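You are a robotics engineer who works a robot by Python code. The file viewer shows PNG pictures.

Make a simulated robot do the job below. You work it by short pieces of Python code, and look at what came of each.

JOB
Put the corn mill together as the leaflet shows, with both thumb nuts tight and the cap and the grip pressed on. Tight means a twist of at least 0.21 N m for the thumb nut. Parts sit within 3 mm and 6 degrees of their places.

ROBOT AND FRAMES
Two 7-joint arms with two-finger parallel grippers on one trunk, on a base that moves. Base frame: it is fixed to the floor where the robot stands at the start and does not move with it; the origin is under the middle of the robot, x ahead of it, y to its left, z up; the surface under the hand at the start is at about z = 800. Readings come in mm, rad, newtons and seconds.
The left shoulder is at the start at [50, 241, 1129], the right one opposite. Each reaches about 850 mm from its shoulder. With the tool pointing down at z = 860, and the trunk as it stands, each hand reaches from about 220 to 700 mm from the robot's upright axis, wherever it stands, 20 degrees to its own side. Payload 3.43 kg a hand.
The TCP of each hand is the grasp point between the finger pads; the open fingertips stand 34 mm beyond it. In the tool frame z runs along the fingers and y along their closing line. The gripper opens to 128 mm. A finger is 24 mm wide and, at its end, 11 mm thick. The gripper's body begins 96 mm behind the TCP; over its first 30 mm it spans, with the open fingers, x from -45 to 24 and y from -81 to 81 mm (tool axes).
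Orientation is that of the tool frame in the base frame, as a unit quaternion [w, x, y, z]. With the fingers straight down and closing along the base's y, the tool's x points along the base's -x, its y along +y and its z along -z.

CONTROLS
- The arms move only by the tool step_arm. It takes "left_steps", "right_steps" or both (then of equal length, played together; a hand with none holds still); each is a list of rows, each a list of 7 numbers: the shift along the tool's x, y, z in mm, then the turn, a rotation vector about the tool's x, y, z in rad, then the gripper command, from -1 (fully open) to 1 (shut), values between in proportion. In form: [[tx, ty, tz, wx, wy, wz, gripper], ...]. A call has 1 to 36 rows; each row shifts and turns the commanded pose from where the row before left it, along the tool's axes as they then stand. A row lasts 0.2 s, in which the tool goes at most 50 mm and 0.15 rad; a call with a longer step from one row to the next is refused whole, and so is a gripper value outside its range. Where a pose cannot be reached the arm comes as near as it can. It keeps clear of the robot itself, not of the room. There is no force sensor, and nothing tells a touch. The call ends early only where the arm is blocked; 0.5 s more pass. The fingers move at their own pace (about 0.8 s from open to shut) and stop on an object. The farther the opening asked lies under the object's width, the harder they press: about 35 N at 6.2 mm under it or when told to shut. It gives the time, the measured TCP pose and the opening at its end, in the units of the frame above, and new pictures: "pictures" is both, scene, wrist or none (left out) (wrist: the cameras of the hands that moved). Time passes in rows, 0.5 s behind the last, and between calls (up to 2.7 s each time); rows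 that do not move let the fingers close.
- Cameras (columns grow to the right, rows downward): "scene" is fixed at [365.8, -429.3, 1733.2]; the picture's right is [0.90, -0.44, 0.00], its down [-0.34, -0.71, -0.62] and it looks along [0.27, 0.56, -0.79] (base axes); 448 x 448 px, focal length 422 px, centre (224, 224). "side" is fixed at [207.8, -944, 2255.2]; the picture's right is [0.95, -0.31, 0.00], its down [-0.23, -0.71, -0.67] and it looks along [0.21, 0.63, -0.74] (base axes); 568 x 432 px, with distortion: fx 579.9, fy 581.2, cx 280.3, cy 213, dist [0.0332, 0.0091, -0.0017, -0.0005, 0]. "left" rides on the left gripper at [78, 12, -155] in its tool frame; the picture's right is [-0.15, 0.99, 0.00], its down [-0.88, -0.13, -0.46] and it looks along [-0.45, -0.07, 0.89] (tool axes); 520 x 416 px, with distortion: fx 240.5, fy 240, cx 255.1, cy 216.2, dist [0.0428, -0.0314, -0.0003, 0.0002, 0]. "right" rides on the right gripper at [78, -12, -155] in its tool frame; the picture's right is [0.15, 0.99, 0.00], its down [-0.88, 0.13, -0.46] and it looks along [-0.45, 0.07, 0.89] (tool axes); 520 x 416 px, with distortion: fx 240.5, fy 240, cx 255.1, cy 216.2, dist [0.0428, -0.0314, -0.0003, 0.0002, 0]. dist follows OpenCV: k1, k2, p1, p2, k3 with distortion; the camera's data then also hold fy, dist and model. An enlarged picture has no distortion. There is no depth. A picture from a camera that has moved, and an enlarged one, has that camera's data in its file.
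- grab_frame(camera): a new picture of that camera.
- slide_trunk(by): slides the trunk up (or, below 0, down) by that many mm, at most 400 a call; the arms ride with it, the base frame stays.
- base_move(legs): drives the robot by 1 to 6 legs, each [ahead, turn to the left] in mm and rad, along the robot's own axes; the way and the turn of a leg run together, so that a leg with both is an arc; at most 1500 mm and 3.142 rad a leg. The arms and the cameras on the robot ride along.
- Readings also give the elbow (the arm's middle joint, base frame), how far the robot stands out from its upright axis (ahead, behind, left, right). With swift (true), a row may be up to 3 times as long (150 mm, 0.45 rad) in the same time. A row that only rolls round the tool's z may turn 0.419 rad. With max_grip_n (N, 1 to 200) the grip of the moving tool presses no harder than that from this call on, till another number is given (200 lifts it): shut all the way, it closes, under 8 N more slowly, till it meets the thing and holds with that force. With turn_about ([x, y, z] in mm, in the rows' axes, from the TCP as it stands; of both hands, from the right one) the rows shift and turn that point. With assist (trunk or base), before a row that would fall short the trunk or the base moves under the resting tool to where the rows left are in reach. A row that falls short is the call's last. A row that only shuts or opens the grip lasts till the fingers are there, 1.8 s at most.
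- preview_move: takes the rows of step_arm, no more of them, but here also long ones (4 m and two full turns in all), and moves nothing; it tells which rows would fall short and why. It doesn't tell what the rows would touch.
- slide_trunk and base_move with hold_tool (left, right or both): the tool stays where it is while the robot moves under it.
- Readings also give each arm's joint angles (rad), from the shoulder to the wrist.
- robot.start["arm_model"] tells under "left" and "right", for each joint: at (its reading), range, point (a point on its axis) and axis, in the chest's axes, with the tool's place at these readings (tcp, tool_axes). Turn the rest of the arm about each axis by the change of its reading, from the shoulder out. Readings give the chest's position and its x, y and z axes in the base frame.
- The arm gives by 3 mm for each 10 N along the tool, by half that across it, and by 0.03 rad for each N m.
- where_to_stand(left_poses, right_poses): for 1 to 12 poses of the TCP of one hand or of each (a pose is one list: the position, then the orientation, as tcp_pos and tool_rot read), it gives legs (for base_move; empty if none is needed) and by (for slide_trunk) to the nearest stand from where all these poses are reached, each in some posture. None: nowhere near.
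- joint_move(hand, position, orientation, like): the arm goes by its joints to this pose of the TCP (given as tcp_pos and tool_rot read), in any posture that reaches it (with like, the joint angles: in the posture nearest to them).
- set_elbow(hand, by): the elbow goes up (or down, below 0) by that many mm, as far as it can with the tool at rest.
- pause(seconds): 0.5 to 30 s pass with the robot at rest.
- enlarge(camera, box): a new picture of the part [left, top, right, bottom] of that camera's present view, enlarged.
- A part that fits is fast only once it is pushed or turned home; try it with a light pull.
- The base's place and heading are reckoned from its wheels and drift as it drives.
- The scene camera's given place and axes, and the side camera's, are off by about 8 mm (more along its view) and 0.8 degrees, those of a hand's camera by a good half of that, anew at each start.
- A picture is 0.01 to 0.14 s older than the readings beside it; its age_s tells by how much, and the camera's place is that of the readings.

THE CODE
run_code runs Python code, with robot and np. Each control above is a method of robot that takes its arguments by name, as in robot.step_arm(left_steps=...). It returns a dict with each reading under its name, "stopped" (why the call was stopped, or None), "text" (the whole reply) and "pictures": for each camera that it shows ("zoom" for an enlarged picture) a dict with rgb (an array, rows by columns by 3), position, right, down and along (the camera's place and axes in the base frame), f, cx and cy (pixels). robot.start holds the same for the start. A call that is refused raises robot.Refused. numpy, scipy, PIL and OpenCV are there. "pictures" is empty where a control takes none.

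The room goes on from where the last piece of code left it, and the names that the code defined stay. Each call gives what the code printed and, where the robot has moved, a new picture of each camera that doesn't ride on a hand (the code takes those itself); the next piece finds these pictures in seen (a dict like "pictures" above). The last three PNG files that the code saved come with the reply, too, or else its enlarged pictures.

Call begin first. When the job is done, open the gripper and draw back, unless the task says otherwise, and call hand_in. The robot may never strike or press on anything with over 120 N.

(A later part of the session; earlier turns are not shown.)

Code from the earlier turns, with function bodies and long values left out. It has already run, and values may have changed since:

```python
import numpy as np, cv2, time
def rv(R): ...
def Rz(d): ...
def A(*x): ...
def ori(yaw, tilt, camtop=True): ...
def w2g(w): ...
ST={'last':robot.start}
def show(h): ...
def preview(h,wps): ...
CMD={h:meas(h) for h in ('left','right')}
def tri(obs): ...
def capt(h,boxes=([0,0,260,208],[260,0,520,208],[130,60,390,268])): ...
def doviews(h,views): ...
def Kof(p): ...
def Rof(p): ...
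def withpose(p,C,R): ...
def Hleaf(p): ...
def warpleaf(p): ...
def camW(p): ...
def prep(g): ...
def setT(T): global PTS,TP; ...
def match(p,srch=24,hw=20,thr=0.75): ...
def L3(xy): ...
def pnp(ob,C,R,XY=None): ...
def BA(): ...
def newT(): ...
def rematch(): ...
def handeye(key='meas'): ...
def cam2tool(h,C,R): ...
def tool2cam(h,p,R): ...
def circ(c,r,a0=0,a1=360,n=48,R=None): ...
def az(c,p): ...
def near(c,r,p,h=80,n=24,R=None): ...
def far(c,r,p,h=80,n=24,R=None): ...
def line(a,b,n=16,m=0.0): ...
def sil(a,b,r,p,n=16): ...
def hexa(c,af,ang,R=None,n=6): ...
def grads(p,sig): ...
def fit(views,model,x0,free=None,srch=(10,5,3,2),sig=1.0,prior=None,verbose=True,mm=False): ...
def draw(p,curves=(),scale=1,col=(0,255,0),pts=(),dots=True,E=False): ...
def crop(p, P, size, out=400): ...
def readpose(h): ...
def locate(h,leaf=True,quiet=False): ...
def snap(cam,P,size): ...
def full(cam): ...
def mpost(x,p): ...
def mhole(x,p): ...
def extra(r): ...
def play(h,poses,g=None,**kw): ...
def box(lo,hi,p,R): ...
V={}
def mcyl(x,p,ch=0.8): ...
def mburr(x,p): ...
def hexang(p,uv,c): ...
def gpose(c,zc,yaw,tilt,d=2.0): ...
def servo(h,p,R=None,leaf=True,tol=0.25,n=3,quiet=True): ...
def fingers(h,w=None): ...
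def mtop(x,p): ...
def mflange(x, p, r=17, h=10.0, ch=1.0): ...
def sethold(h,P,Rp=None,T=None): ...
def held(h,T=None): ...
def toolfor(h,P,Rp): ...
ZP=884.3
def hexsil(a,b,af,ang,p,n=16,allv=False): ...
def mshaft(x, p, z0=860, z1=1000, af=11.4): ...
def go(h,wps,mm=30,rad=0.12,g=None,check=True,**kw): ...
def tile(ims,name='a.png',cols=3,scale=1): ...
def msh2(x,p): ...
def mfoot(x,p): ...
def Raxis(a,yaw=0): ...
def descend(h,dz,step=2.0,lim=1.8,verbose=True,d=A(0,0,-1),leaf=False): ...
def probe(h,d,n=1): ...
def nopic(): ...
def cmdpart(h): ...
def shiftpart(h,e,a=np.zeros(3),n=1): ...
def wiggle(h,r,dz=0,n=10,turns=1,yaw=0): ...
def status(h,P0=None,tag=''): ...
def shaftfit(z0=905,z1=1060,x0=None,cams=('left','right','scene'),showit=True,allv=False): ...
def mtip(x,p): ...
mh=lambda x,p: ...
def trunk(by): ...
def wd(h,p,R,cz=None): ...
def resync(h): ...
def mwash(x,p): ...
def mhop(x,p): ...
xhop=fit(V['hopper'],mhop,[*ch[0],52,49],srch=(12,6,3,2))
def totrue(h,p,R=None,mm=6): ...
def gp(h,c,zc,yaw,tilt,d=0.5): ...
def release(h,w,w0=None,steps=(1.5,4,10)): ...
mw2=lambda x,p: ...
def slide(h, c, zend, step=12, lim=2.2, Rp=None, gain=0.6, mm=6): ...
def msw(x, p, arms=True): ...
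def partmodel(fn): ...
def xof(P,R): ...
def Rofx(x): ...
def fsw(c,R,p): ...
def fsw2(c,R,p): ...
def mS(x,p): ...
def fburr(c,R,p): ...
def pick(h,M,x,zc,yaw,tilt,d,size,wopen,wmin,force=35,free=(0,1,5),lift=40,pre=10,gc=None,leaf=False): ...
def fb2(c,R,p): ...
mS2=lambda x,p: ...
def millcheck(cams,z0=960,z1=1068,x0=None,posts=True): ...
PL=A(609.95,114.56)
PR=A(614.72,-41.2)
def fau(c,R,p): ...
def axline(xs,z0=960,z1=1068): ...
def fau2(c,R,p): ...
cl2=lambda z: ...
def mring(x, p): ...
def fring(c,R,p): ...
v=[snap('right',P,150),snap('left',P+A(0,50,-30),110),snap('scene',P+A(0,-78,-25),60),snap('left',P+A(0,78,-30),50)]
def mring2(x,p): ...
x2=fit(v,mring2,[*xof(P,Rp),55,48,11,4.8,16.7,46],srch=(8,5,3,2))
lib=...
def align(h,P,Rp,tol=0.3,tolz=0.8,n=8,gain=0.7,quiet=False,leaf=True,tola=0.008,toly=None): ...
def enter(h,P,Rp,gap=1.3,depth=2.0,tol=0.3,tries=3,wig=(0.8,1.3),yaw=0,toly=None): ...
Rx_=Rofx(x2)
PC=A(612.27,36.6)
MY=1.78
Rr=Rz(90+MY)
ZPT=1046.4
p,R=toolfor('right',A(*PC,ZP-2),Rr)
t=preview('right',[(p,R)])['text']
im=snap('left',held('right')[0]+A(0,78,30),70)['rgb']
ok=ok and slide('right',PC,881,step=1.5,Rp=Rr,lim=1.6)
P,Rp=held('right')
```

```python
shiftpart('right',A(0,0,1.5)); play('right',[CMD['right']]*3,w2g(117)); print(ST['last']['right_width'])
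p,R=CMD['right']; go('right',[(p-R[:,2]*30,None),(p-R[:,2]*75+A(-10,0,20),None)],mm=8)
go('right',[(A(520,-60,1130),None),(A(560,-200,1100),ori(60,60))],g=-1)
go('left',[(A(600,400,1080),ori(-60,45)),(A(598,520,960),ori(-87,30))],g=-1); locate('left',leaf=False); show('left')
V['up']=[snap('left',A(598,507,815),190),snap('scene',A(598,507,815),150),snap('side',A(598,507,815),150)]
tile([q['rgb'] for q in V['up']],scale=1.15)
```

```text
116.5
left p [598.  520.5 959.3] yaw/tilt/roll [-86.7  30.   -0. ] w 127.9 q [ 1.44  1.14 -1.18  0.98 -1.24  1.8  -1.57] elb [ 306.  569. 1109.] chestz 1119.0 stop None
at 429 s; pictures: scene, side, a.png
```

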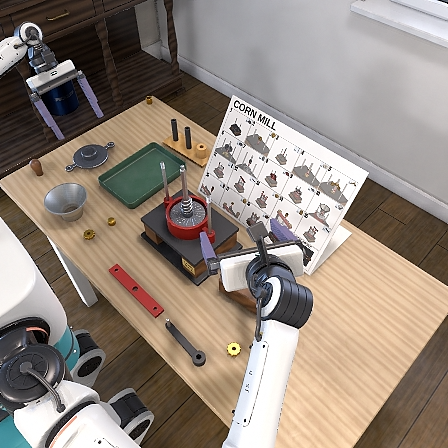

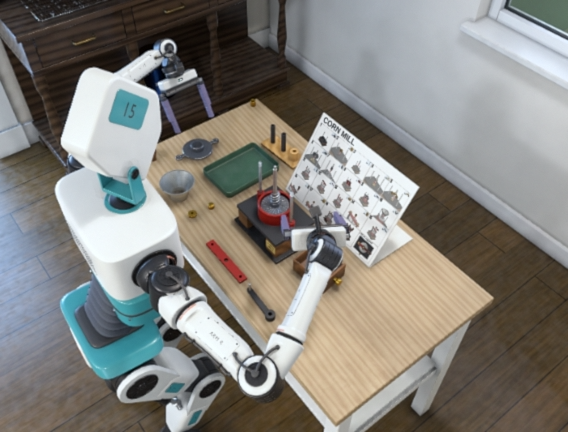

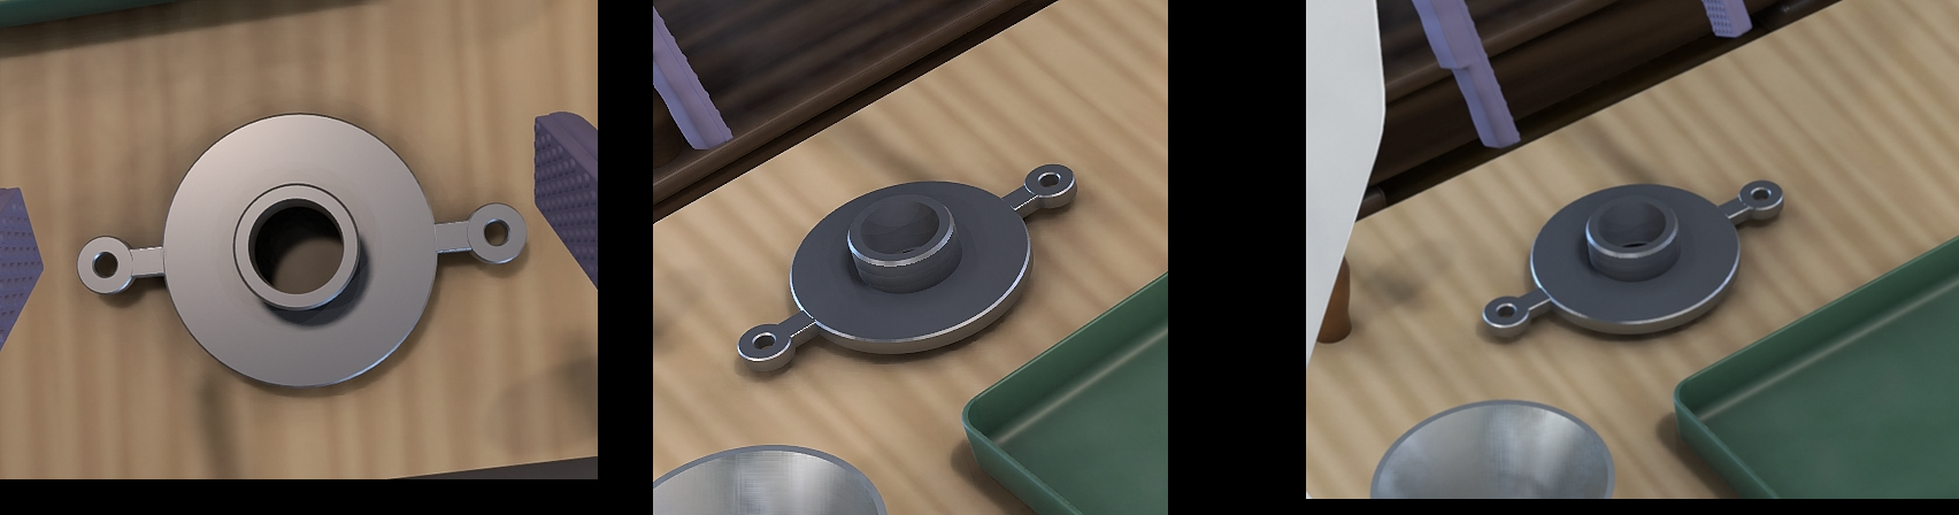

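```python
k=1/1.15; v=V['up']
e1=tri([(v[0],104*k,264*k),(v[1],(1049-653)*k,180*k)]); e2=tri([(v[0],497*k,232*k),(v[1],(764-653)*k,341*k)]); c=tri([(v[0],296*k,247*k),(v[1],(900-653)*k,226*k)]); print(e1,e2,c)
def mup(x,p):
    # centre of the disc's top; x[6:]: disc r, ear r, hole r, collar h, collar r, bore r, ear dz
    c=x[:3]; R=Rofx(x); z=R[:,2]; rd,re,rh,hc,rc,rb,de=x[6:13]
    o=[circ(c,rd,12,168,30,R),circ(c,rd,192,348,30,R),circ(c+z*hc,rc,R=R,n=30),circ(c+z*hc,rb,R=R,n=30)]
    for s in(1,-1):
        e=c+R@A(s*77.9,0,de); o+=[circ(e,re,90-s*90-140,90-s*90+140,n=24,R=R),circ(e,rh,n=20,R=R)]
    return o
m_=(e1[0]+e2[0])/2; d=e1[0]-e2[0]
xup=fit(v,mup,[*m_,0,0,np.degrees(np.arctan2(d[1],d[0])),54.5,11,4.8,c[0][2]-m_[2],23.5,18.5,0],free=[0,1,2,5,6,7,8,9,10,11,12],srch=(4,3,2))
tile([draw(q,mup(xup,q)+[near(xup[:3]-A(0,0,8),55,q)]) for q in v],scale=1.15)
```

```text
(array([677.41, 510.8 , 814.38]), array([0.58, 0.58])) (array([521.22, 509.  , 814.42]), array([0.21, 0.21])) (array([599.52, 510.42, 833.69]), array([0.01, 0.01]))
fit [599.38 510.24 813.2    0.     0.     0.64  54.68  11.57   4.59  20.19  22.89  17.82   0.69] med 0.49 inl 0.78
at 429 s; pictures: a.png
```

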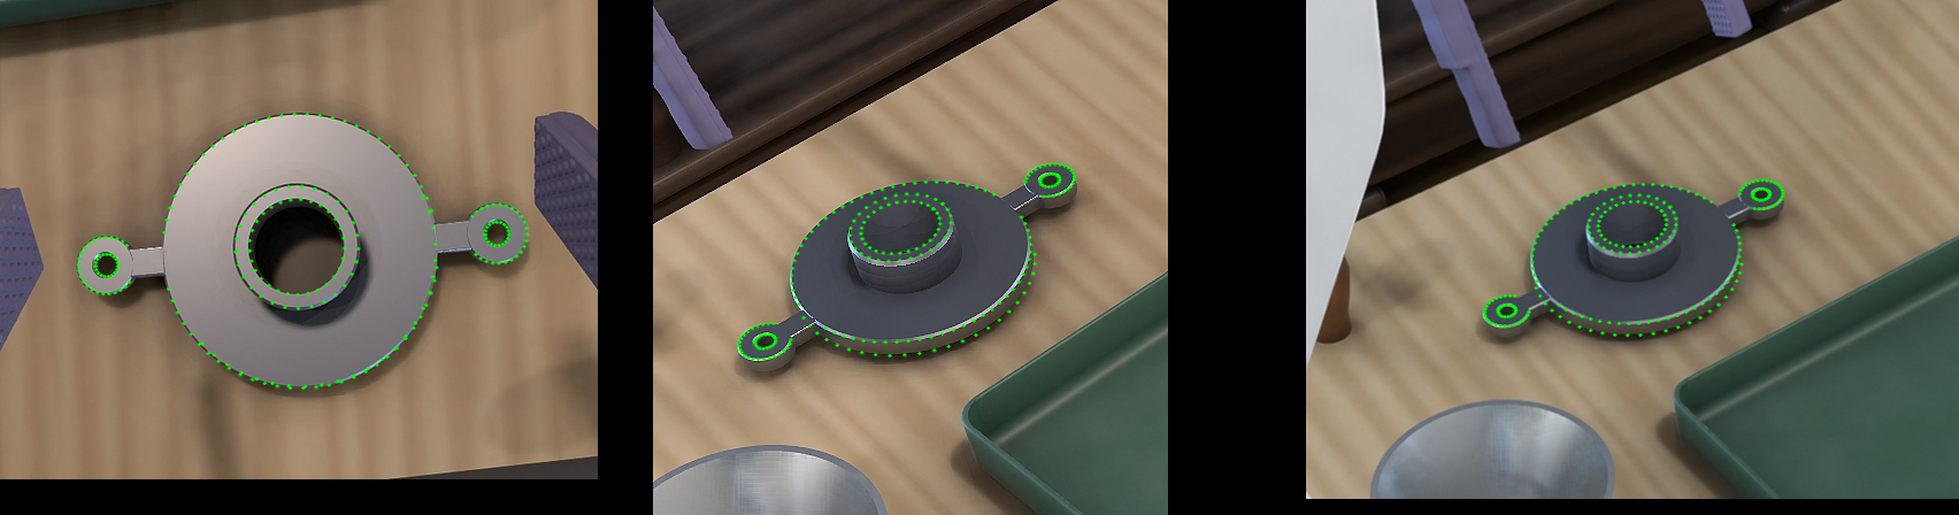

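```python
UP=xup.copy(); MU=lambda x,p:mup(np.r_[x[:6],UP[6:]],p)
for yaw in (-89.4,):
    p,R=gp('left',xup,816.5,yaw,40,0.5); t=preview('left',[(p+A(0,0,50),R),(p,R)])['text']; print(t)
if 'every' in t:
    go('left',[(p+A(0,0,50),R)],g=w2g(72))
    x2=pick('left',MU,xup[:6],816.5,-89.4,40,0.5,190,72,40,pre=22,force=60); show('left')
```

```text
every row is in reach
fit [598.39 509.55 813.2    0.     0.     0.63] med 0.46 inl 0.86
at grasp [0.72 0.24 0.19]
fit [598.56 509.44 813.2    0.     0.     0.48] med 0.47 inl 0.83
width 47.2
fit [598.58 509.38 813.2    0.     0.     0.59] med 0.47 inl 0.85
fit [600.27 509.57 853.69   0.15   0.07   0.6 ] med 0.45 inl 0.85
slip [-0.11 -0.02  0.    0.    0.    0.07] hold [-13.73  -0.7   37.11] w 47.2
left p [599.4 523.5 890.9] yaw/tilt/roll [-89.6  40.1   0.2] w 47.2 q [ 1.28  1.04 -1.15  0.7  -1.13  1.79 -1.84] elb [ 323.  550. 1078.] chestz 1119.6 stop None
at 437 s; pictures: scene, side, a.png
```

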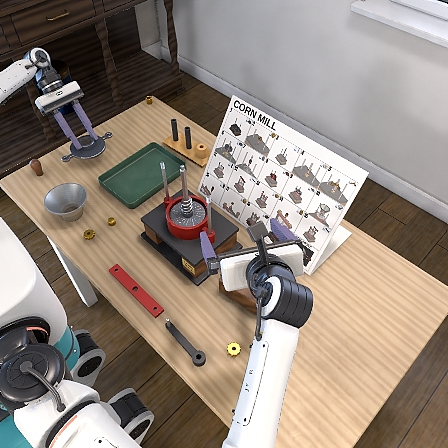

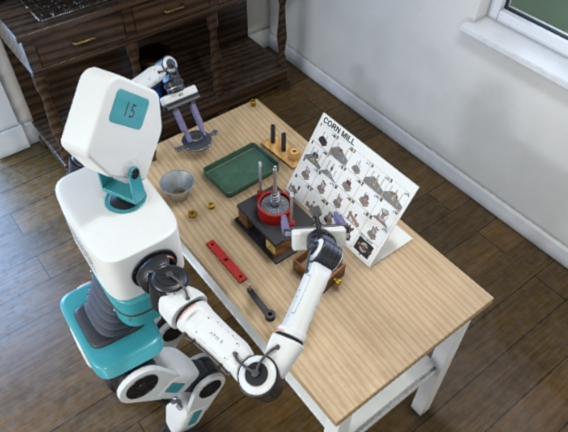

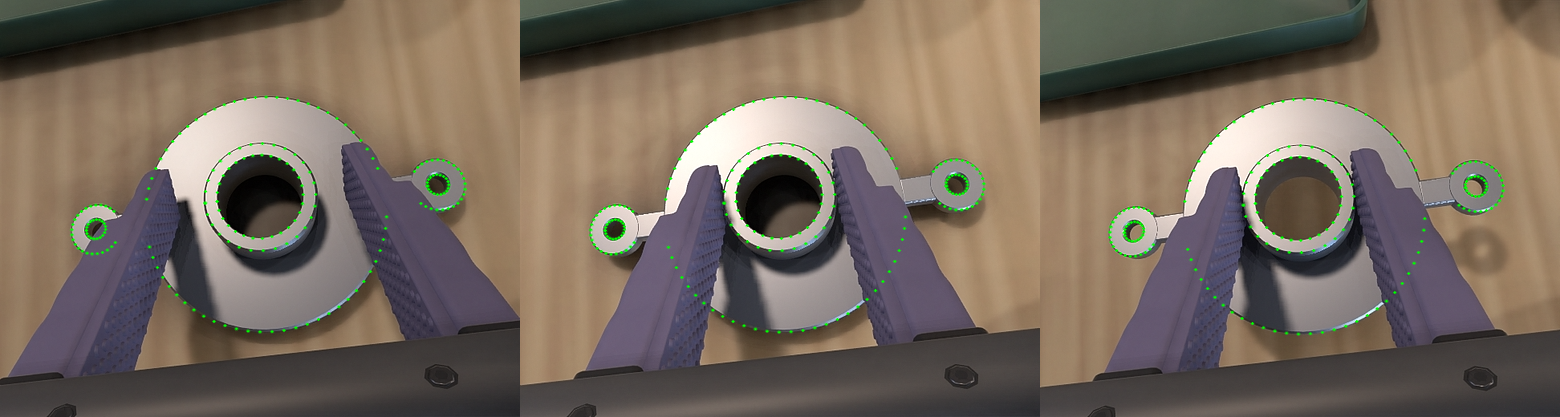

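```python
Ru=Rz(90+MY)
wps=[toolfor('left',A(590,450,1000),Rz(30)),toolfor('left',A(580,300,1150),Rz(80)),toolfor('left',A(*PC,1150),Ru),toolfor('left',A(*PC,1112),Ru)]
go('left',wps,mm=25); show('left')
locate('right'); locate('left'); P,Rp=held('left')
v=[snap('left',P+A(0,70,0),70),snap('left',P+A(0,-70,0),70),snap('right',P+A(0,-50,-10),90),snap('scene',P+A(0,-30,0),60)]
def mup2(x,p):
    c=x[:3]; R=Rofx(x); z=R[:,2]; re,rh,th=x[6:9]
    def ear(s,side=False):
        e=c+R@A(s*77.9,0,0); o=[circ(e+z*0.5,rh,n=24,R=R),far(e,re,p,80,R=R),near(e-z*th,re,p,70,R=R)]
        return o
    if p is v[0]: return ear(1)[:2]
    if p is v[1]: return ear(-1)[:2]
    return ear(-1)+[circ(c-z*th,55,105,165,R=R,n=20),circ(c-z*th,55,205,255,R=R,n=20)]
x2=fit(v,mup2,[*xof(P,Rp),11.7,4.6,7],srch=(8,5,3,2),prior=[.01,.01,.01,3,3,.01,.01,.01,.01]); print(xof(P,Rp))
mp=lambda x,p:sil([x[0],x[1],940],[x[0],x[1],1025],4.0,p)
vs=[snap('right',A(*PC,990),150),snap('scene',A(*PC,990),150),snap('left',A(*PC,990),200)]
a=fit(vs,mp,PL,srch=(5,3,2)); b=fit(vs,mp,PR,srch=(5,3,2))
tile([draw(q,mup2(x2,q)) for q in v]+[draw(q,mp(a,q)+mp(b,q)) for q in vs],cols=4,scale=0.85)
```

```text
left p [ 599.5   33.5 1148.5] yaw/tilt/roll [ 2.1 40.   0.2] w 47.2 q [ 2.06  0.16 -1.41  1.63 -1.78  1.73  1.47] elb [ 425.  323. 1266.] chestz 1116.7 stop None
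right leaf n 197 med 0.05 true-read [ 0.77 -0.27  0.37] [ 0.07 -0.04  0.02]
left leaf n 137 med 0.05 true-read [0.44 0.38 0.85] [ 0.02  0.04 -0.03]
fit [ 613.08   35.09 1111.64   -0.16   -0.37   92.17   11.98    4.76    6.76] med 0.44 inl 0.75
[ 612.86   34.86 1112.25   -0.11    0.34   92.07]
fit [609.63 114.19] med 0.36 inl 0.93
fit [614.34 -41.67] med 0.16 inl 0.97
at 444 s; pictures: scene, side, a.png
```

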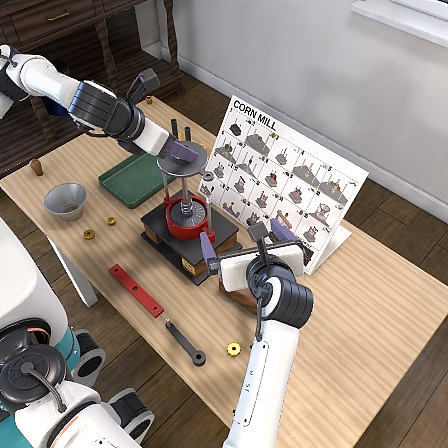

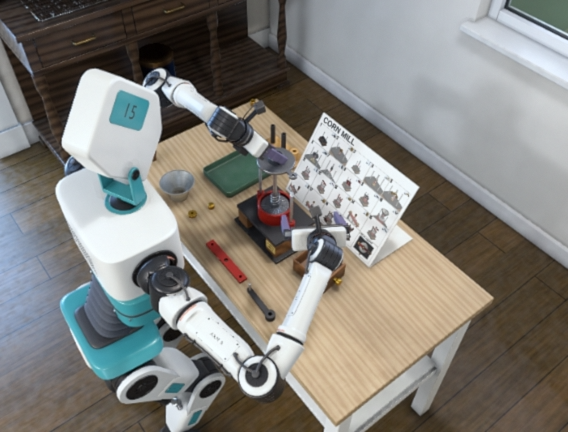

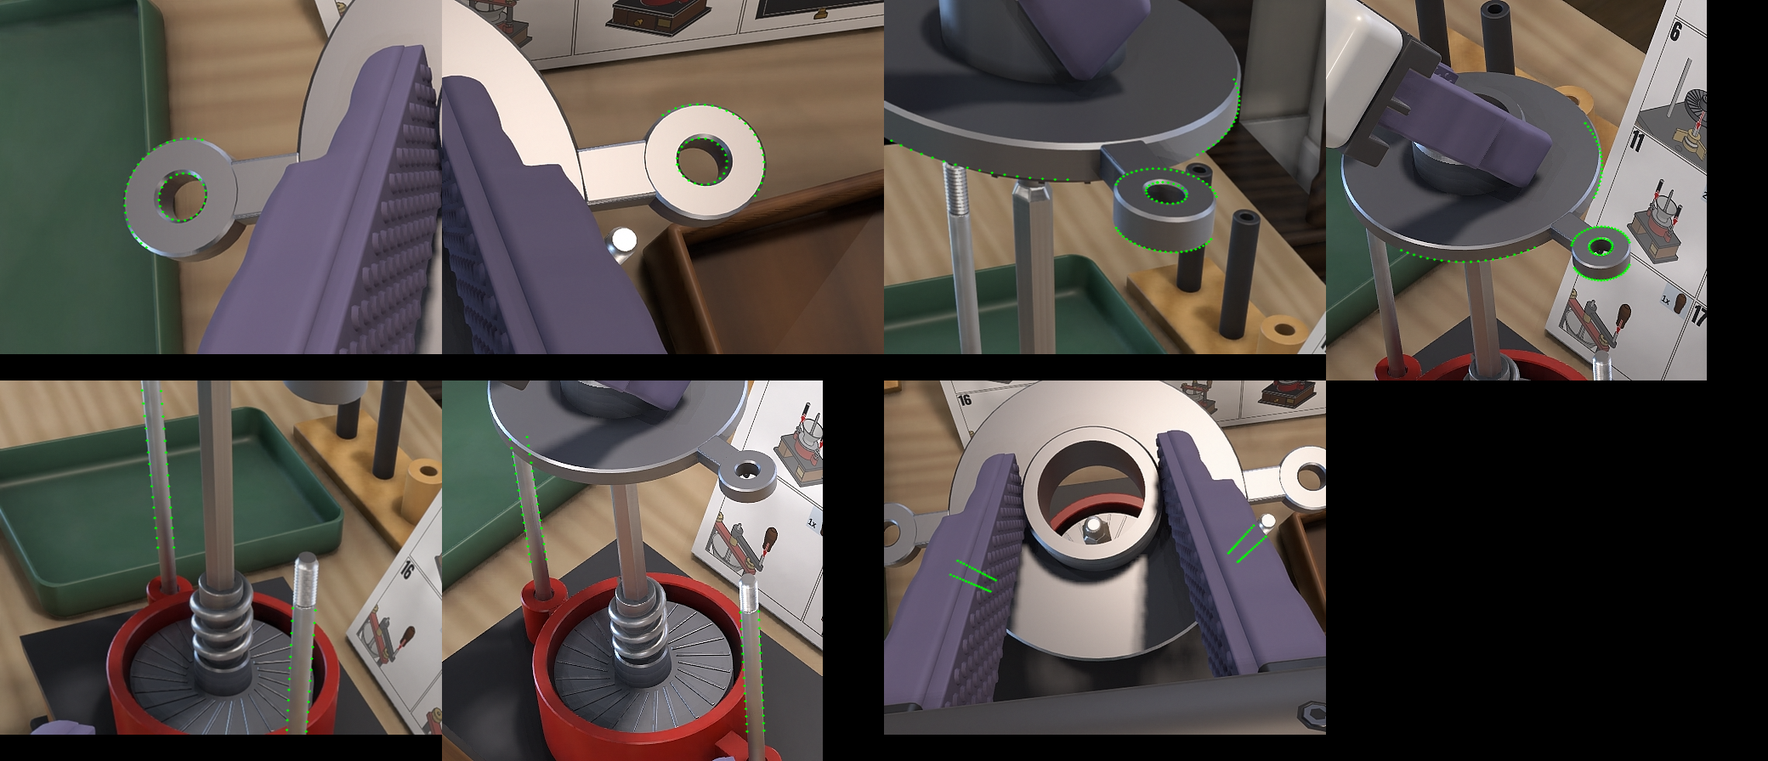

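```python
show('left'); locate('left'); xe=xof(*held('left')); print(xe)
assert np.linalg.norm(xe[:3]-P)<1.0
x2[3:5]=0.5*(x2[3:5]+xe[3:5]); Rx_=Rofx(x2); sethold('left',x2[:3]-Rx_[:,2]*7.0,Rx_)
PC=A(612.2,36.5); Ru=Rz(90+1.76)
P,Rp=held('left'); shiftpart('left',A(*(PC-P[:2]),0),rv(Ru@Rp.T),n=2); shiftpart('left',A(0,0,ZPT+7-P[2]),n=7)
ok=enter('left',A(*PC,ZPT),Ru,depth=2.5,tol=0.35,tries=2,toly=0.003,yaw=0.3); print(ok); show('left')
if ok: ok=slide('left',PC,ZPT-12,step=2.5,Rp=Ru,lim=1.8)
P,Rp=held('left'); locate('right',quiet=True)
tile([snap('left',P+A(0,70,7),70)['rgb'],snap('left',P+A(0,-70,7),70)['rgb'],snap('right',P+A(0,-50,0),90)['rgb']])
```

```text
left p [ 599.5   33.5 1148.5] yaw/tilt/roll [ 2.1 40.   0.2] w 47.2 q [ 2.06  0.16 -1.41  1.63 -1.78  1.73  1.47] elb [ 425.  323. 1266.] chestz 1116.7 stop None
left leaf n 137 med 0.05 true-read [0.44 0.38 0.85] [ 0.02  0.04 -0.03]
[ 612.86   34.86 1112.26   -0.11    0.35   92.07]
align [[-1.3, -1.3, -6.5, 0.0], [0.3, -0.9, 0.4, 0.1], [-0.0, 0.4, 0.6, 0.1], [-0.2, 0.3, 0.9, 0.1], [0.2, 0.1, 0.5, 0.1]] [0.25 0.02 0.11]
down part [-0.33 -0.47 -2.16] true-cmd [ 1.5 -0.7 -0.4] rot [-0.1 -0.1 -0. ] w 47.2
True
left p [ 597.6   34.9 1089.7] yaw/tilt/roll [ 1.4 40.   0.2] w 47.2 q [ 1.97  0.19 -1.49  1.76 -1.86  1.66  1.57] elb [ 437.  332. 1238.] chestz 1116.9 stop None
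slide True [[-0.0, -0.6, 1041.9, 0.2], [0.1, -0.2, 1039.5, 0.3], [-0.1, 0.6, 1036.7, -0.1], [0.4, 0.2, 1034.6, 0.1]]
at 453 s; pictures: scene, side, a.png
```

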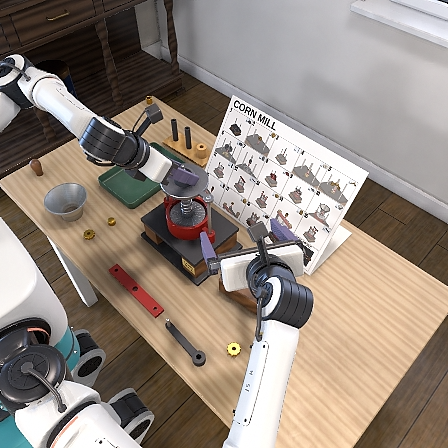

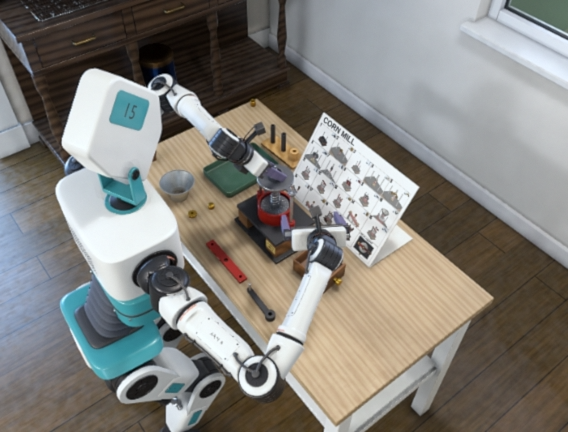

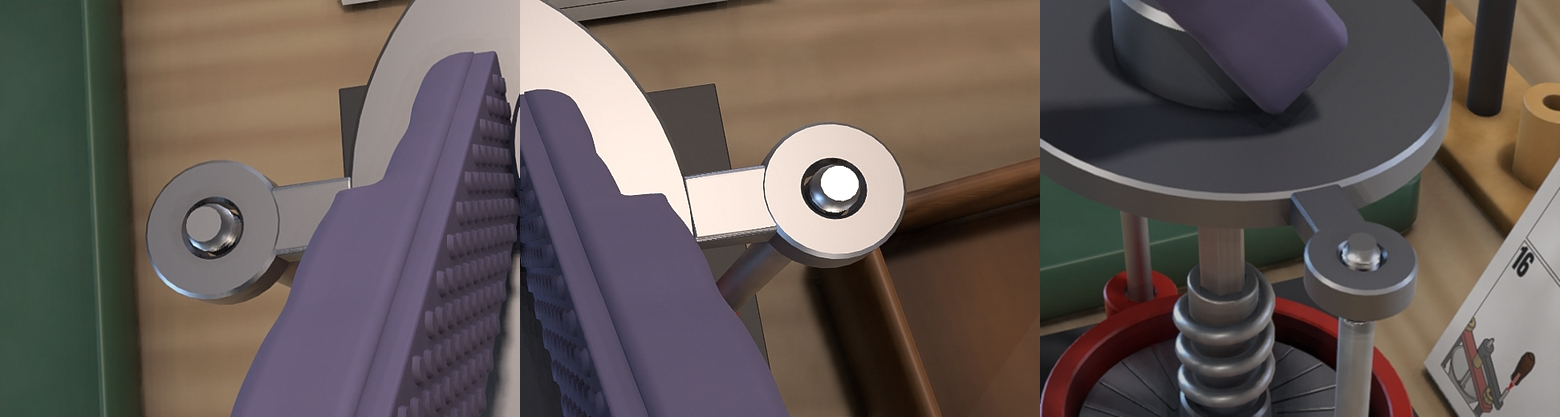

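```python
p,R=toolfor('left',A(*PC,927),Ru); t=preview('left',[(p,R)])['text']; print(t); assert 'every' in t
ok=slide('left',PC,990,step=16,Rp=Ru,mm=8)
ok=ok and slide('left',PC,934,step=8,Rp=Ru,mm=6)
ok=ok and slide('left',PC,927,step=1.5,Rp=Ru,lim=1.6)
P,Rp=held('left'); locate('right',quiet=True); show('left')
tile([snap('left',P,180)['rgb'],snap('right',P,120)['rgb']])
```

```text
every row is in reach
slide True [[0.1, -0.3, 1018.4, -0.2], [0.2, -0.3, 1002.9, 0.3], [0.1, -0.3, 990.4, 0.8]]
slide True [[-0.4, -0.1, 981.3, -1.1], [-0.4, -0.1, 973.7, -0.8], [-0.3, -0.3, 965.6, -0.8], [0.1, 0.2, 957.5, -1.0], [-0.4, -0.2, 949.8, -0.6], [0.1, 0.0, 941.5, -0.9], [0.8, -0.0, 934.4, -0.5]]
slide False [[0.1, -0.0, 933.0, 0.1], [-0.0, 0.8, 931.0, -0.4], [-0.6, 0.5, 930.2, 0.3], [-0.6, 0.3, 930.1, 1.7]]
left p [597.6  35.5 974.6] yaw/tilt/roll [ 1.6 40.2  0.1] w 47.2 q [ 1.8   0.19 -1.66  1.87 -2.06  1.56  1.74] elb [ 455.  333. 1186.] chestz 1116.7 stop None
at 462 s; pictures: scene, side, a.png
```

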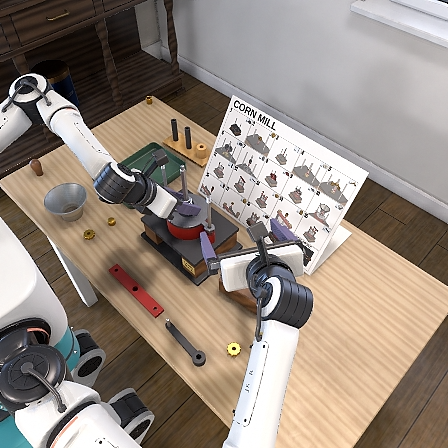

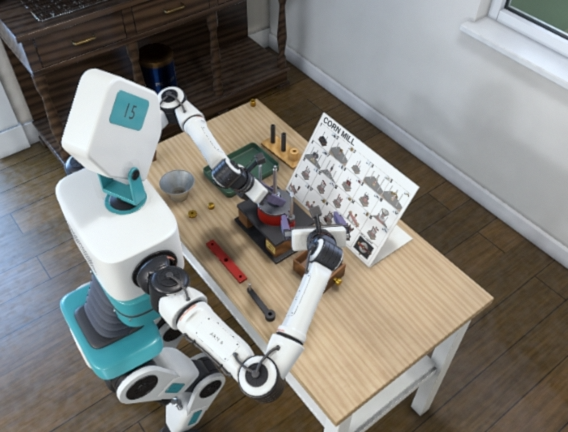

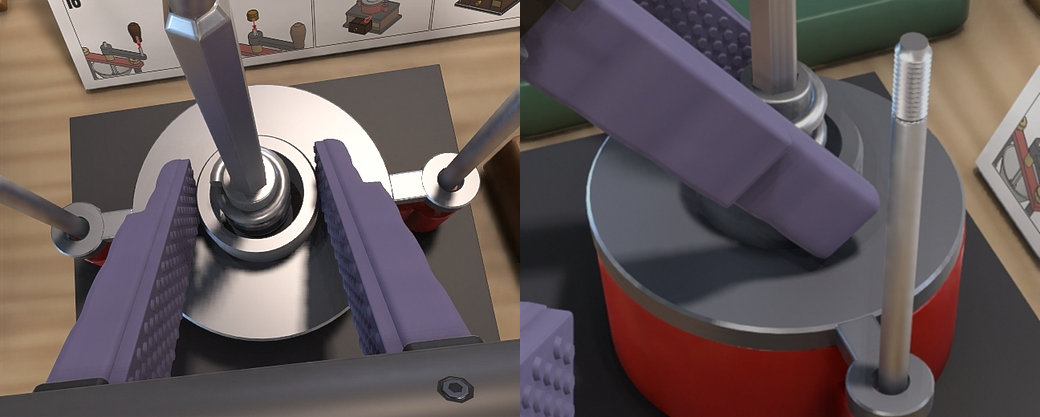

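```python
shiftpart('left',A(0,0,1.5)); release('left',66)
p,R=CMD['left']; go('left',[(p-R[:,2]*25+A(0,0,5),None),(p-R[:,2]*70+A(-10,0,20),None)],mm=12)
p,R=gp('left',xhop,861,-90,42,0.5)
go('left',[(A(530,110,1130),ori(-25,42)),(A(500,330,1080),ori(-75,42)),(p+A(0,0,60),R)],g=-1); locate('left',leaf=False); show('left')
def fhop(c,R,p): return [circ(c,58.5,n=60,R=R),circ(c,55.0,n=60,R=R)]
v=[snap('left',xhop[:3],150),snap('scene',xhop[:3]-A(0,0,20),150),snap('side',xhop[:3]-A(0,0,20),150)]
def mhop2(x,p):
    o=[circ(x[:3],x[3],n=60),circ(x[:3],x[4],n=60)]
    return o+([far([x[0],x[1],800.5],x[5],p,70)] if p is v[0] else [near([x[0],x[1],800.5],x[6],p,70)])
xh2=fit(v,mhop2,[*xhop[:3],58.5,55,25,28.6],srch=(4,3,2))
tile([draw(q,mhop2(xh2,q)) for q in v],scale=1.1)
```

```text
left p [432.6 363.5 954.2] yaw/tilt/roll [-90.   42.1   0.3] w 128.0 q [ 1.24  1.68 -1.22  2.01 -0.83  1.34 -1.31] elb [ 144.  606. 1127.] chestz 1116.6 stop None
fit [432.34 349.56 869.37  58.43  54.91  24.62  28.45] med 0.25 inl 0.80
at 473 s; pictures: scene, side, a.png
```

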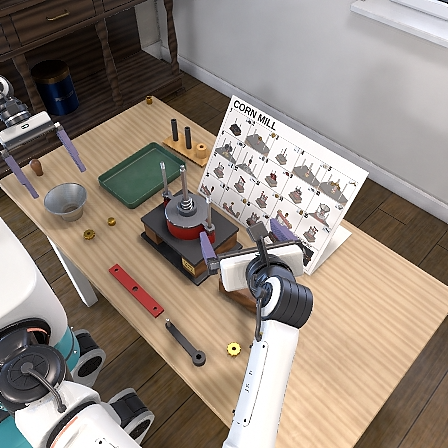

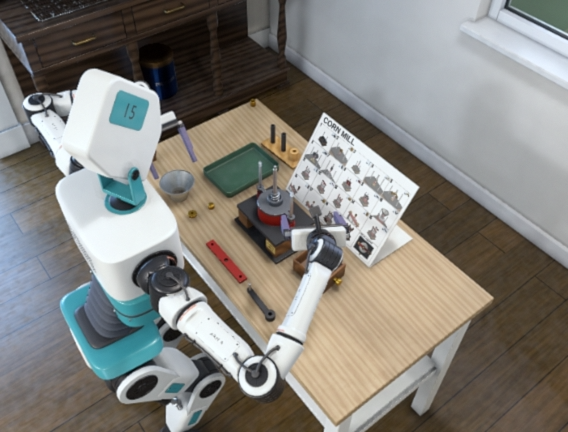

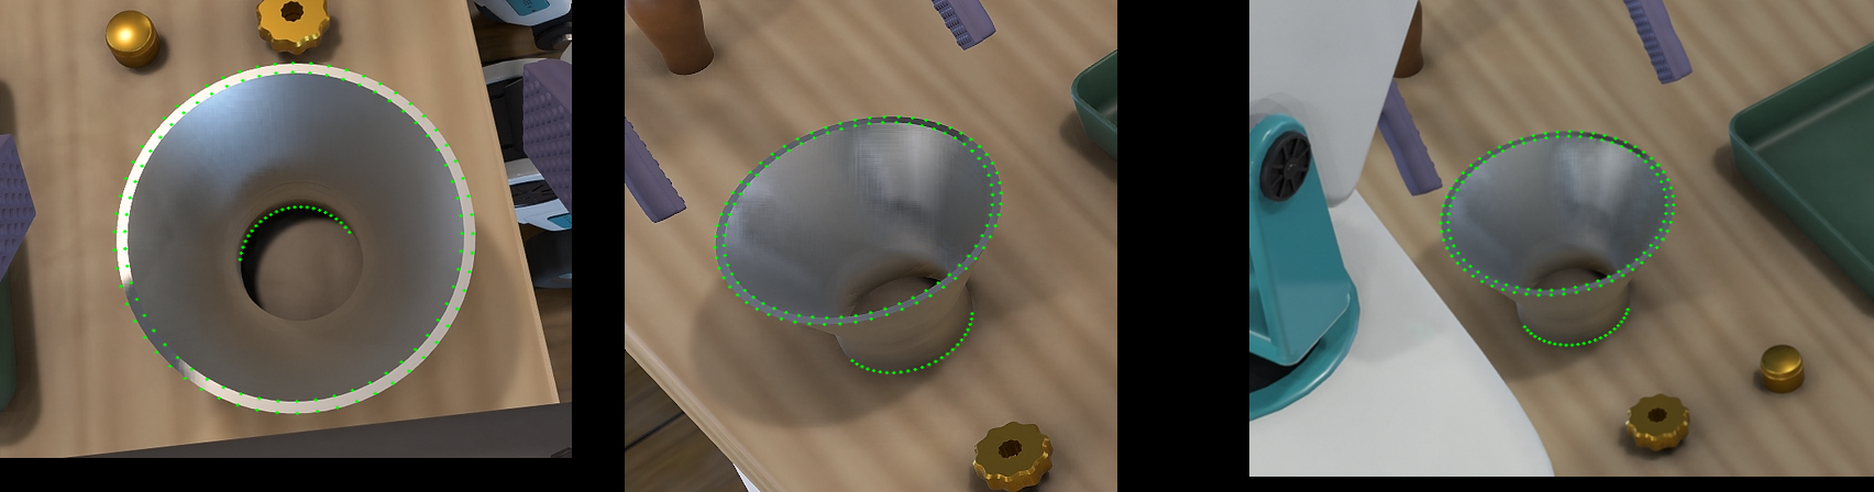

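```python
def fhop(c,R,p): return [circ(c,58.43,n=60,R=R),circ(c,54.91,n=60,R=R),far(c-R[:,2]*68.9,24.62,p,70,R=R)]
MHo=partmodel(fhop)
x2=pick('left',MHo,A(*xh2[:3],0,0,0),857,-90,42,0.5,160,128,108,pre=20,force=25,free=(0,1)); show('left')
```

```text
fit [432.71 349.35 869.37   0.     0.     0.  ] med 0.14 inl 0.92
at grasp [-1.21 -0.49 -1.1 ]
fit [432.38 348.84 869.37   0.     0.     0.  ] med 0.83 inl 0.53
width 114.8
fit [431.76 348.87 869.37   0.     0.     0.  ] med 0.74 inl 0.62
fit [432.01 349.26 911.24  -0.02  -0.06  -0.08] med 0.61 inl 0.62
slip [-0.06  0.    0.    0.    0.    0.  ] hold [-2.55 -0.76 24.24] w 114.8
left p [430.9 363.  930.9] yaw/tilt/roll [-89.9  42.1  -0.4] w 114.8 q [ 1.21  1.7  -1.27  2.02 -0.84  1.29 -1.36] elb [ 139.  603. 1125.] chestz 1113.8 stop None
at 480 s; pictures: scene, side, a.png
```

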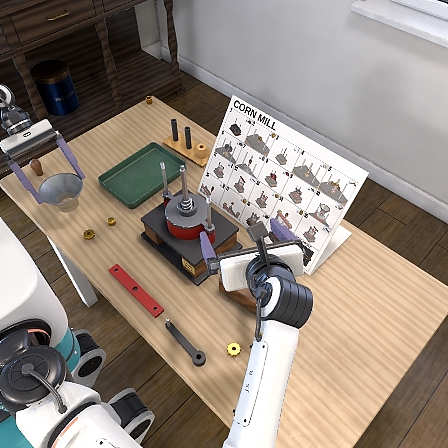

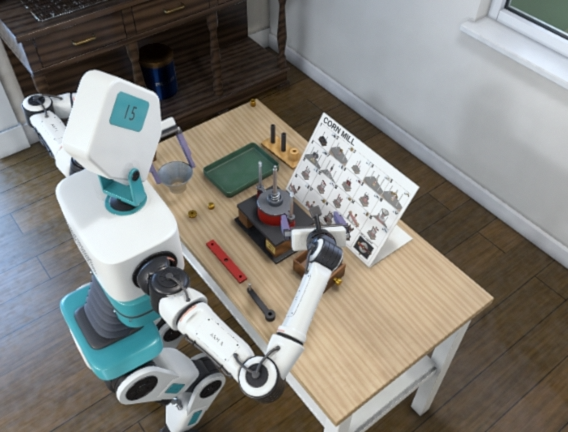

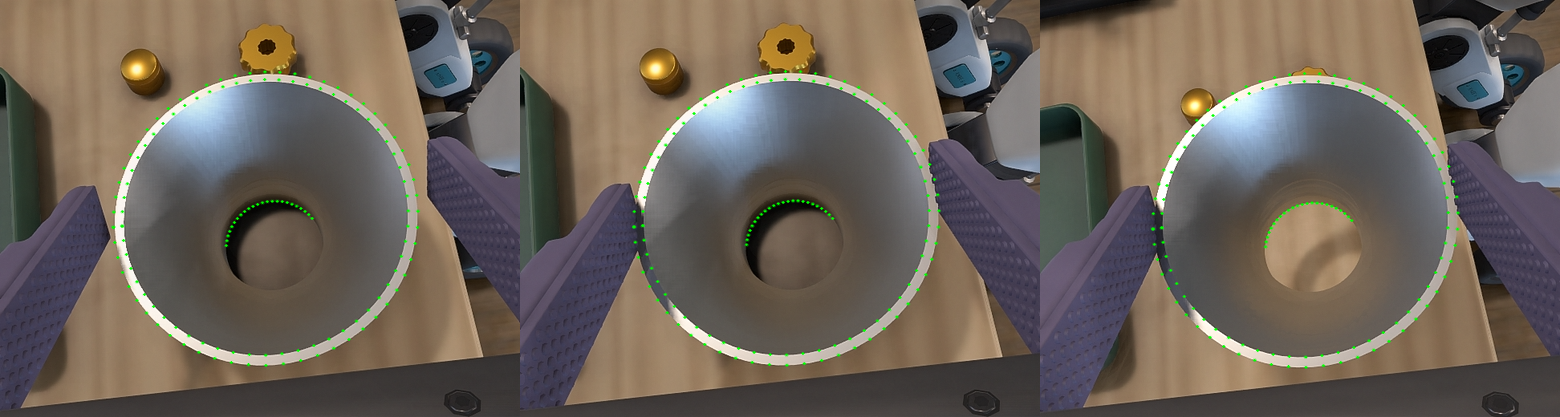

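```python
Rh=Rz(45)
wps=[toolfor('left',A(480,330,1050),Rz(10)),toolfor('left',A(560,220,1180),Rz(40)),toolfor('left',A(*PC,1180),Rh),toolfor('left',A(*PC,1165),Rh)]
go('left',wps,mm=25); show('left')
locate('right'); locate('left'); P,Rp=held('left')
v=[snap('left',P,140),snap('right',P-A(0,0,45),130),snap('scene',P-A(0,0,30),140)]
def fhop2(c,R,p):
    b=c-R[:,2]*68.9
    if p is v[0]: return fhop(c,R,p)
    return [circ(c,58.43,n=60,R=R),near(b,28.45,p,80,R=R)]+sil(b+R[:,2]*2,b+R[:,2]*14,28.45,p,8)
M2=partmodel(fhop2)
x2=fit(v,M2,xof(P,Rp),free=range(5),srch=(6,3,2)); print(xof(P,Rp))
tile([draw(q,M2(x2,q)) for q in v])
```

```text
left p [ 602.6   44.1 1187.5] yaw/tilt/roll [-44.9  42.2   0. ] w 114.8 q [ 1.95  0.47 -1.25  1.68 -1.53  1.37  0.53] elb [ 415.  416. 1227.] chestz 1117.2 stop None
right leaf n 197 med 0.07 true-read [0.66 0.09 0.16] [ 0.02 -0.05  0.02]
left leaf n 144 med 0.08 true-read [-0.3   0.37 -1.64] [-0.01 -0.05  0.05]
fit [ 613.37   35.07 1164.58   -0.23   -0.36   44.99] med 0.32 inl 0.87
[ 613.52   35.07 1165.91   -0.31    0.1    44.99]
at 486 s; pictures: scene, side, a.png
```

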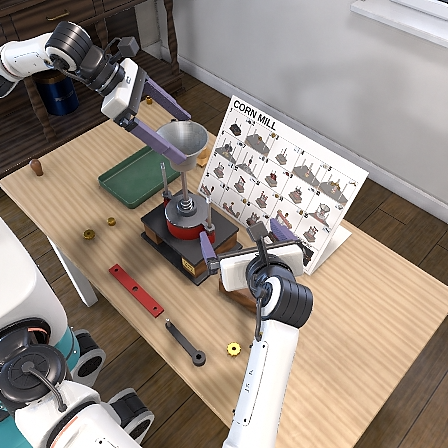

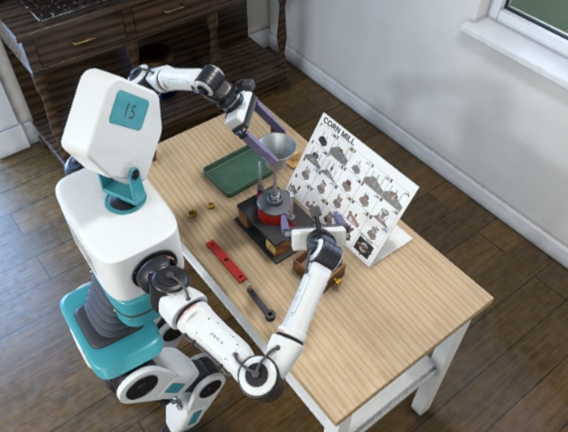

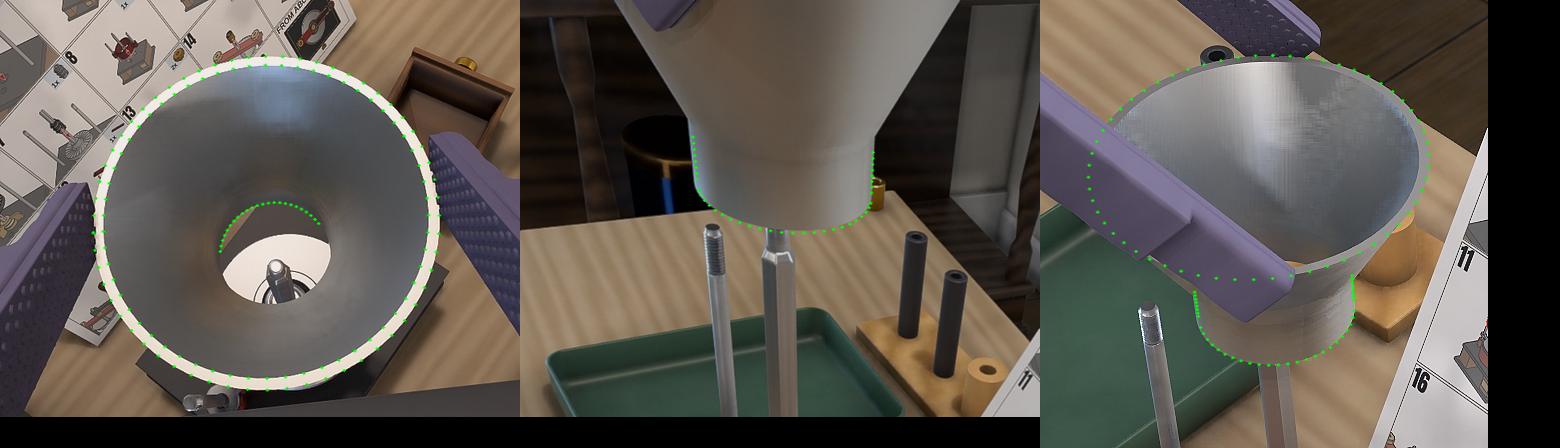

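```python
Rx_=Rofx(x2); sethold('left',x2[:3]-Rx_[:,2]*68.9,Rx_)
P,Rp=held('left'); shiftpart('left',A(*(PC-P[:2]),0),rv(Rh@Rp.T),n=2)
ok=slide('left',PC,990,step=40,Rp=Rh,mm=10); locate('right',quiet=True)
v=[snap('right',A(*PC,950),70),snap('scene',A(*PC,940),130),snap('left',A(*PC,958),70)]
def mcol(x,p):
    c=x[:3]
    if p is v[2]: return [far(c,17.8,p,80),far(c,23.0,p,50)]
    return sil(c-A(0,0,2),c-A(0,0,18),x[3],p,10)+[near(c-A(0,0,20),x[3],p,70),near(c-A(0,0,1),x[3],p,70),near(c-A(0,0,27.5),55,p,80,40)]
xc_=fit(v,mcol,[*PC,958,24],srch=(5,3,2))
tile([draw(q,mcol(xc_,q)) for q in v])
```

```text
slide True [[-0.7, 0.1, 1054.6, -0.5], [0.4, 1.1, 1014.8, -0.2], [0.3, -0.4, 990.6, 0.3]]
fit [611.88  36.38 957.74  24.35] med 0.52 inl 0.69
at 490 s; pictures: scene, side, a.png
```

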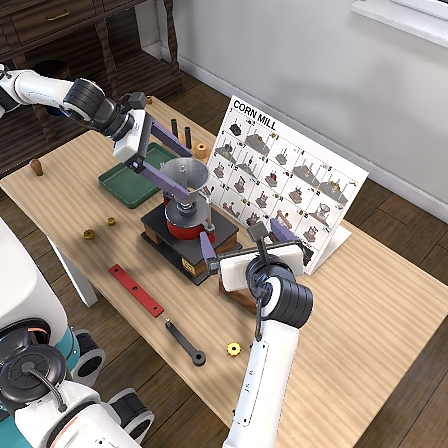

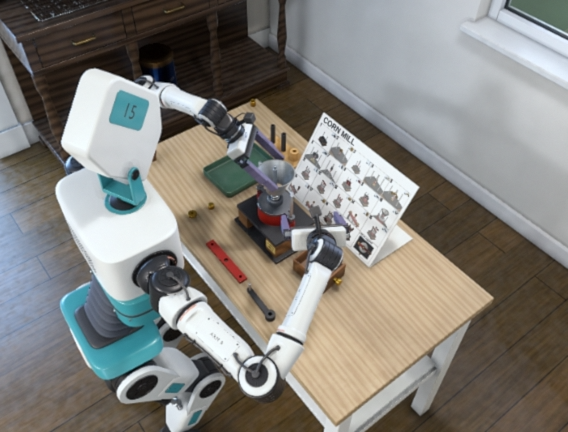

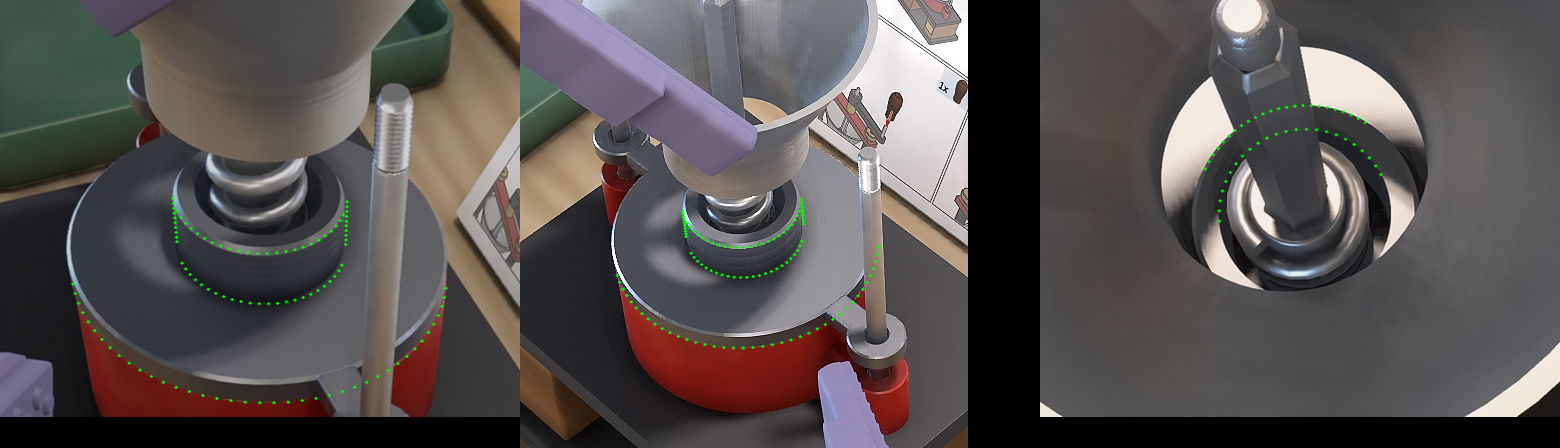

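```python
CC=A(611.9,36.45)
ok=slide('left',CC,964,step=14,Rp=Rh,mm=7)
ok=enter('left',A(*CC,958),Rh,depth=3.0,tol=0.3,tries=2); print(ok)
if ok: ok=slide('left',CC,941,step=3,Rp=Rh,lim=1.8)
if ok: ok=slide('left',CC,935,step=1.5,Rp=Rh,lim=1.5)
P,Rp=held('left'); locate('right',quiet=True); show('left')
tile([snap('left',P+A(0,0,60),150)['rgb'],snap('right',P+A(0,0,20),100)['rgb']])
```

```text
slide True [[0.2, 0.4, 975.9, -0.6], [-1.0, 0.9, 964.7, 0.0]]
align [[1.0, -0.9, -5.4, 0.3], [-1.6, 0.2, 1.4, -0.3], [-1.0, 0.4, 0.5, -0.2], [-0.1, 0.8, -1.1, 0.3], [0.7, -0.2, -0.4, 0.3], [0.4, -0.3, 0.4, -0.2], [0.5, -0.2, 0.2, -0.2], [-0.7, 0.1, -0.7, -0.0], [-0.1, -0.0, 0.0, 0.2]] [ 0.02 -0.2   0.19]
down part [ 0.09  0.09 -2.49] true-cmd [ 1.7 -1.   0.6] rot [-0.2 -0.   0.1] w 114.8
True
slide True [[-0.7, -0.7, 952.7, 0.2], [0.2, -0.2, 950.4, 0.9], [-0.1, 0.3, 947.1, 0.6], [-0.3, -0.3, 943.6, 0.1], [-0.6, -0.2, 940.5, -0.4]]
slide False [[1.0, 0.8, 938.5, -0.5], [0.1, -0.4, 937.9, 0.4], [0.6, -0.0, 937.4, 1.3], [0.8, -0.0, 937.3, 2.8]]
left p [ 602.5   45.6 1026.9] yaw/tilt/roll [-44.9  42.1  -0.2] w 114.8 q [ 1.68  0.58 -1.42  1.97 -1.85  1.14  0.69] elb [ 421.  447. 1150.] chestz 1117.4 stop None
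at 502 s; pictures: scene, side, a.png
```

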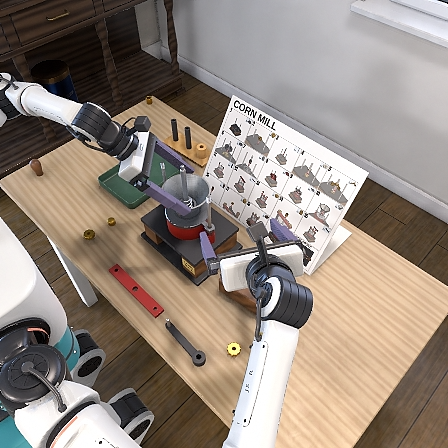

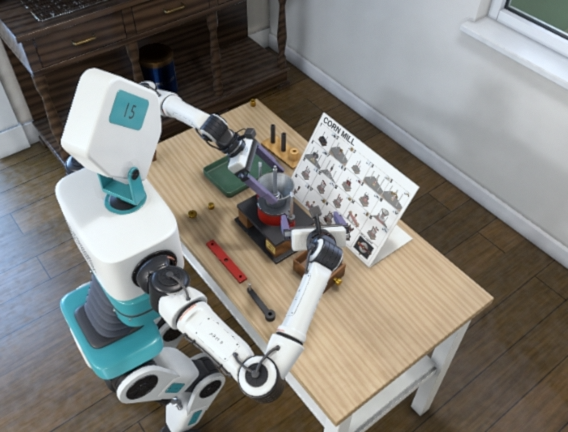

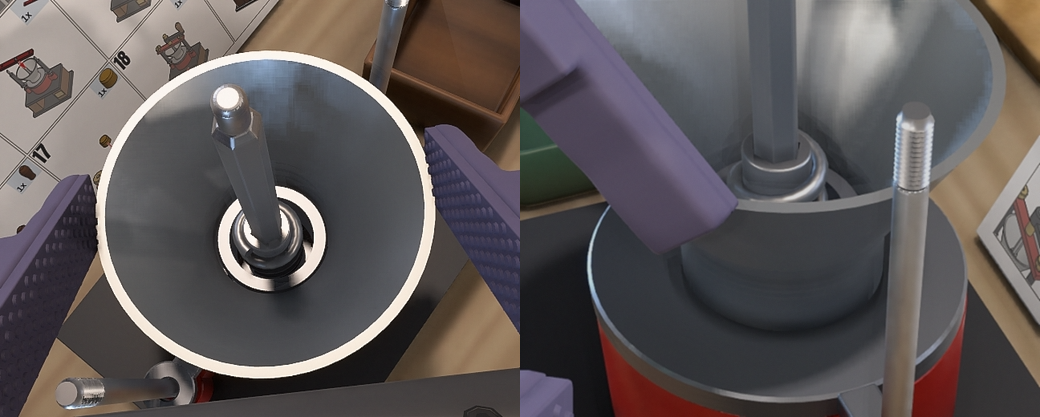

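```python
shiftpart('left',A(0,0,2)); play('left',[CMD['left']]*3,-1.0)
p,R=CMD['left']; go('left',[(p+A(0,0,60),None),(p+A(-50,50,130),None)],mm=14)
go('left',[(A(680,300,1100),ori(0,42)),(A(810,345,960),ori(0,42))],g=w2g(70)); locate('left'); show('left')
v=[snap('left',A(849,350,870),110),snap('scene',A(849,350,850),110)]
def mtube(x,p):
    c=x[:3]; return [circ(c,x[3]-0.2,n=30),circ(c,x[4],n=24)]+sil(c-A(0,0,3),A(x[5],x[6],813),x[3],p,20)
s2=fit(v,mtube,[851.5,320.9,890.4,9,4.7,851.5,320.9],srch=(6,3,2))
s1=fit(v,mtube,[846,380,890.4,9,4.7,846,380],srch=(14,8,4,2))
tile([draw(q,mtube(s1,q)+mtube(s2,q)) for q in v]+[snap('scene',A(*PC,970),200)['rgb']],scale=1.15)
```

```text
left no leaflet fix 4
left p [811.4 343.9 958.5] yaw/tilt/roll [ 0.1 42.  -0.1] w 70.5 q [ 1.57  0.77 -1.51  1.34 -2.04  1.03  0.7 ] elb [ 394.  493. 1116.] chestz 1116.1 stop None
fit [850.66 321.26 891.23   9.07   4.55 851.96 321.18] med 0.38 inl 0.79
fit [846.55 382.03 886.41   9.15   4.65 846.82 382.37] med 0.27 inl 0.92
at 512 s; pictures: scene, side, a.png
```

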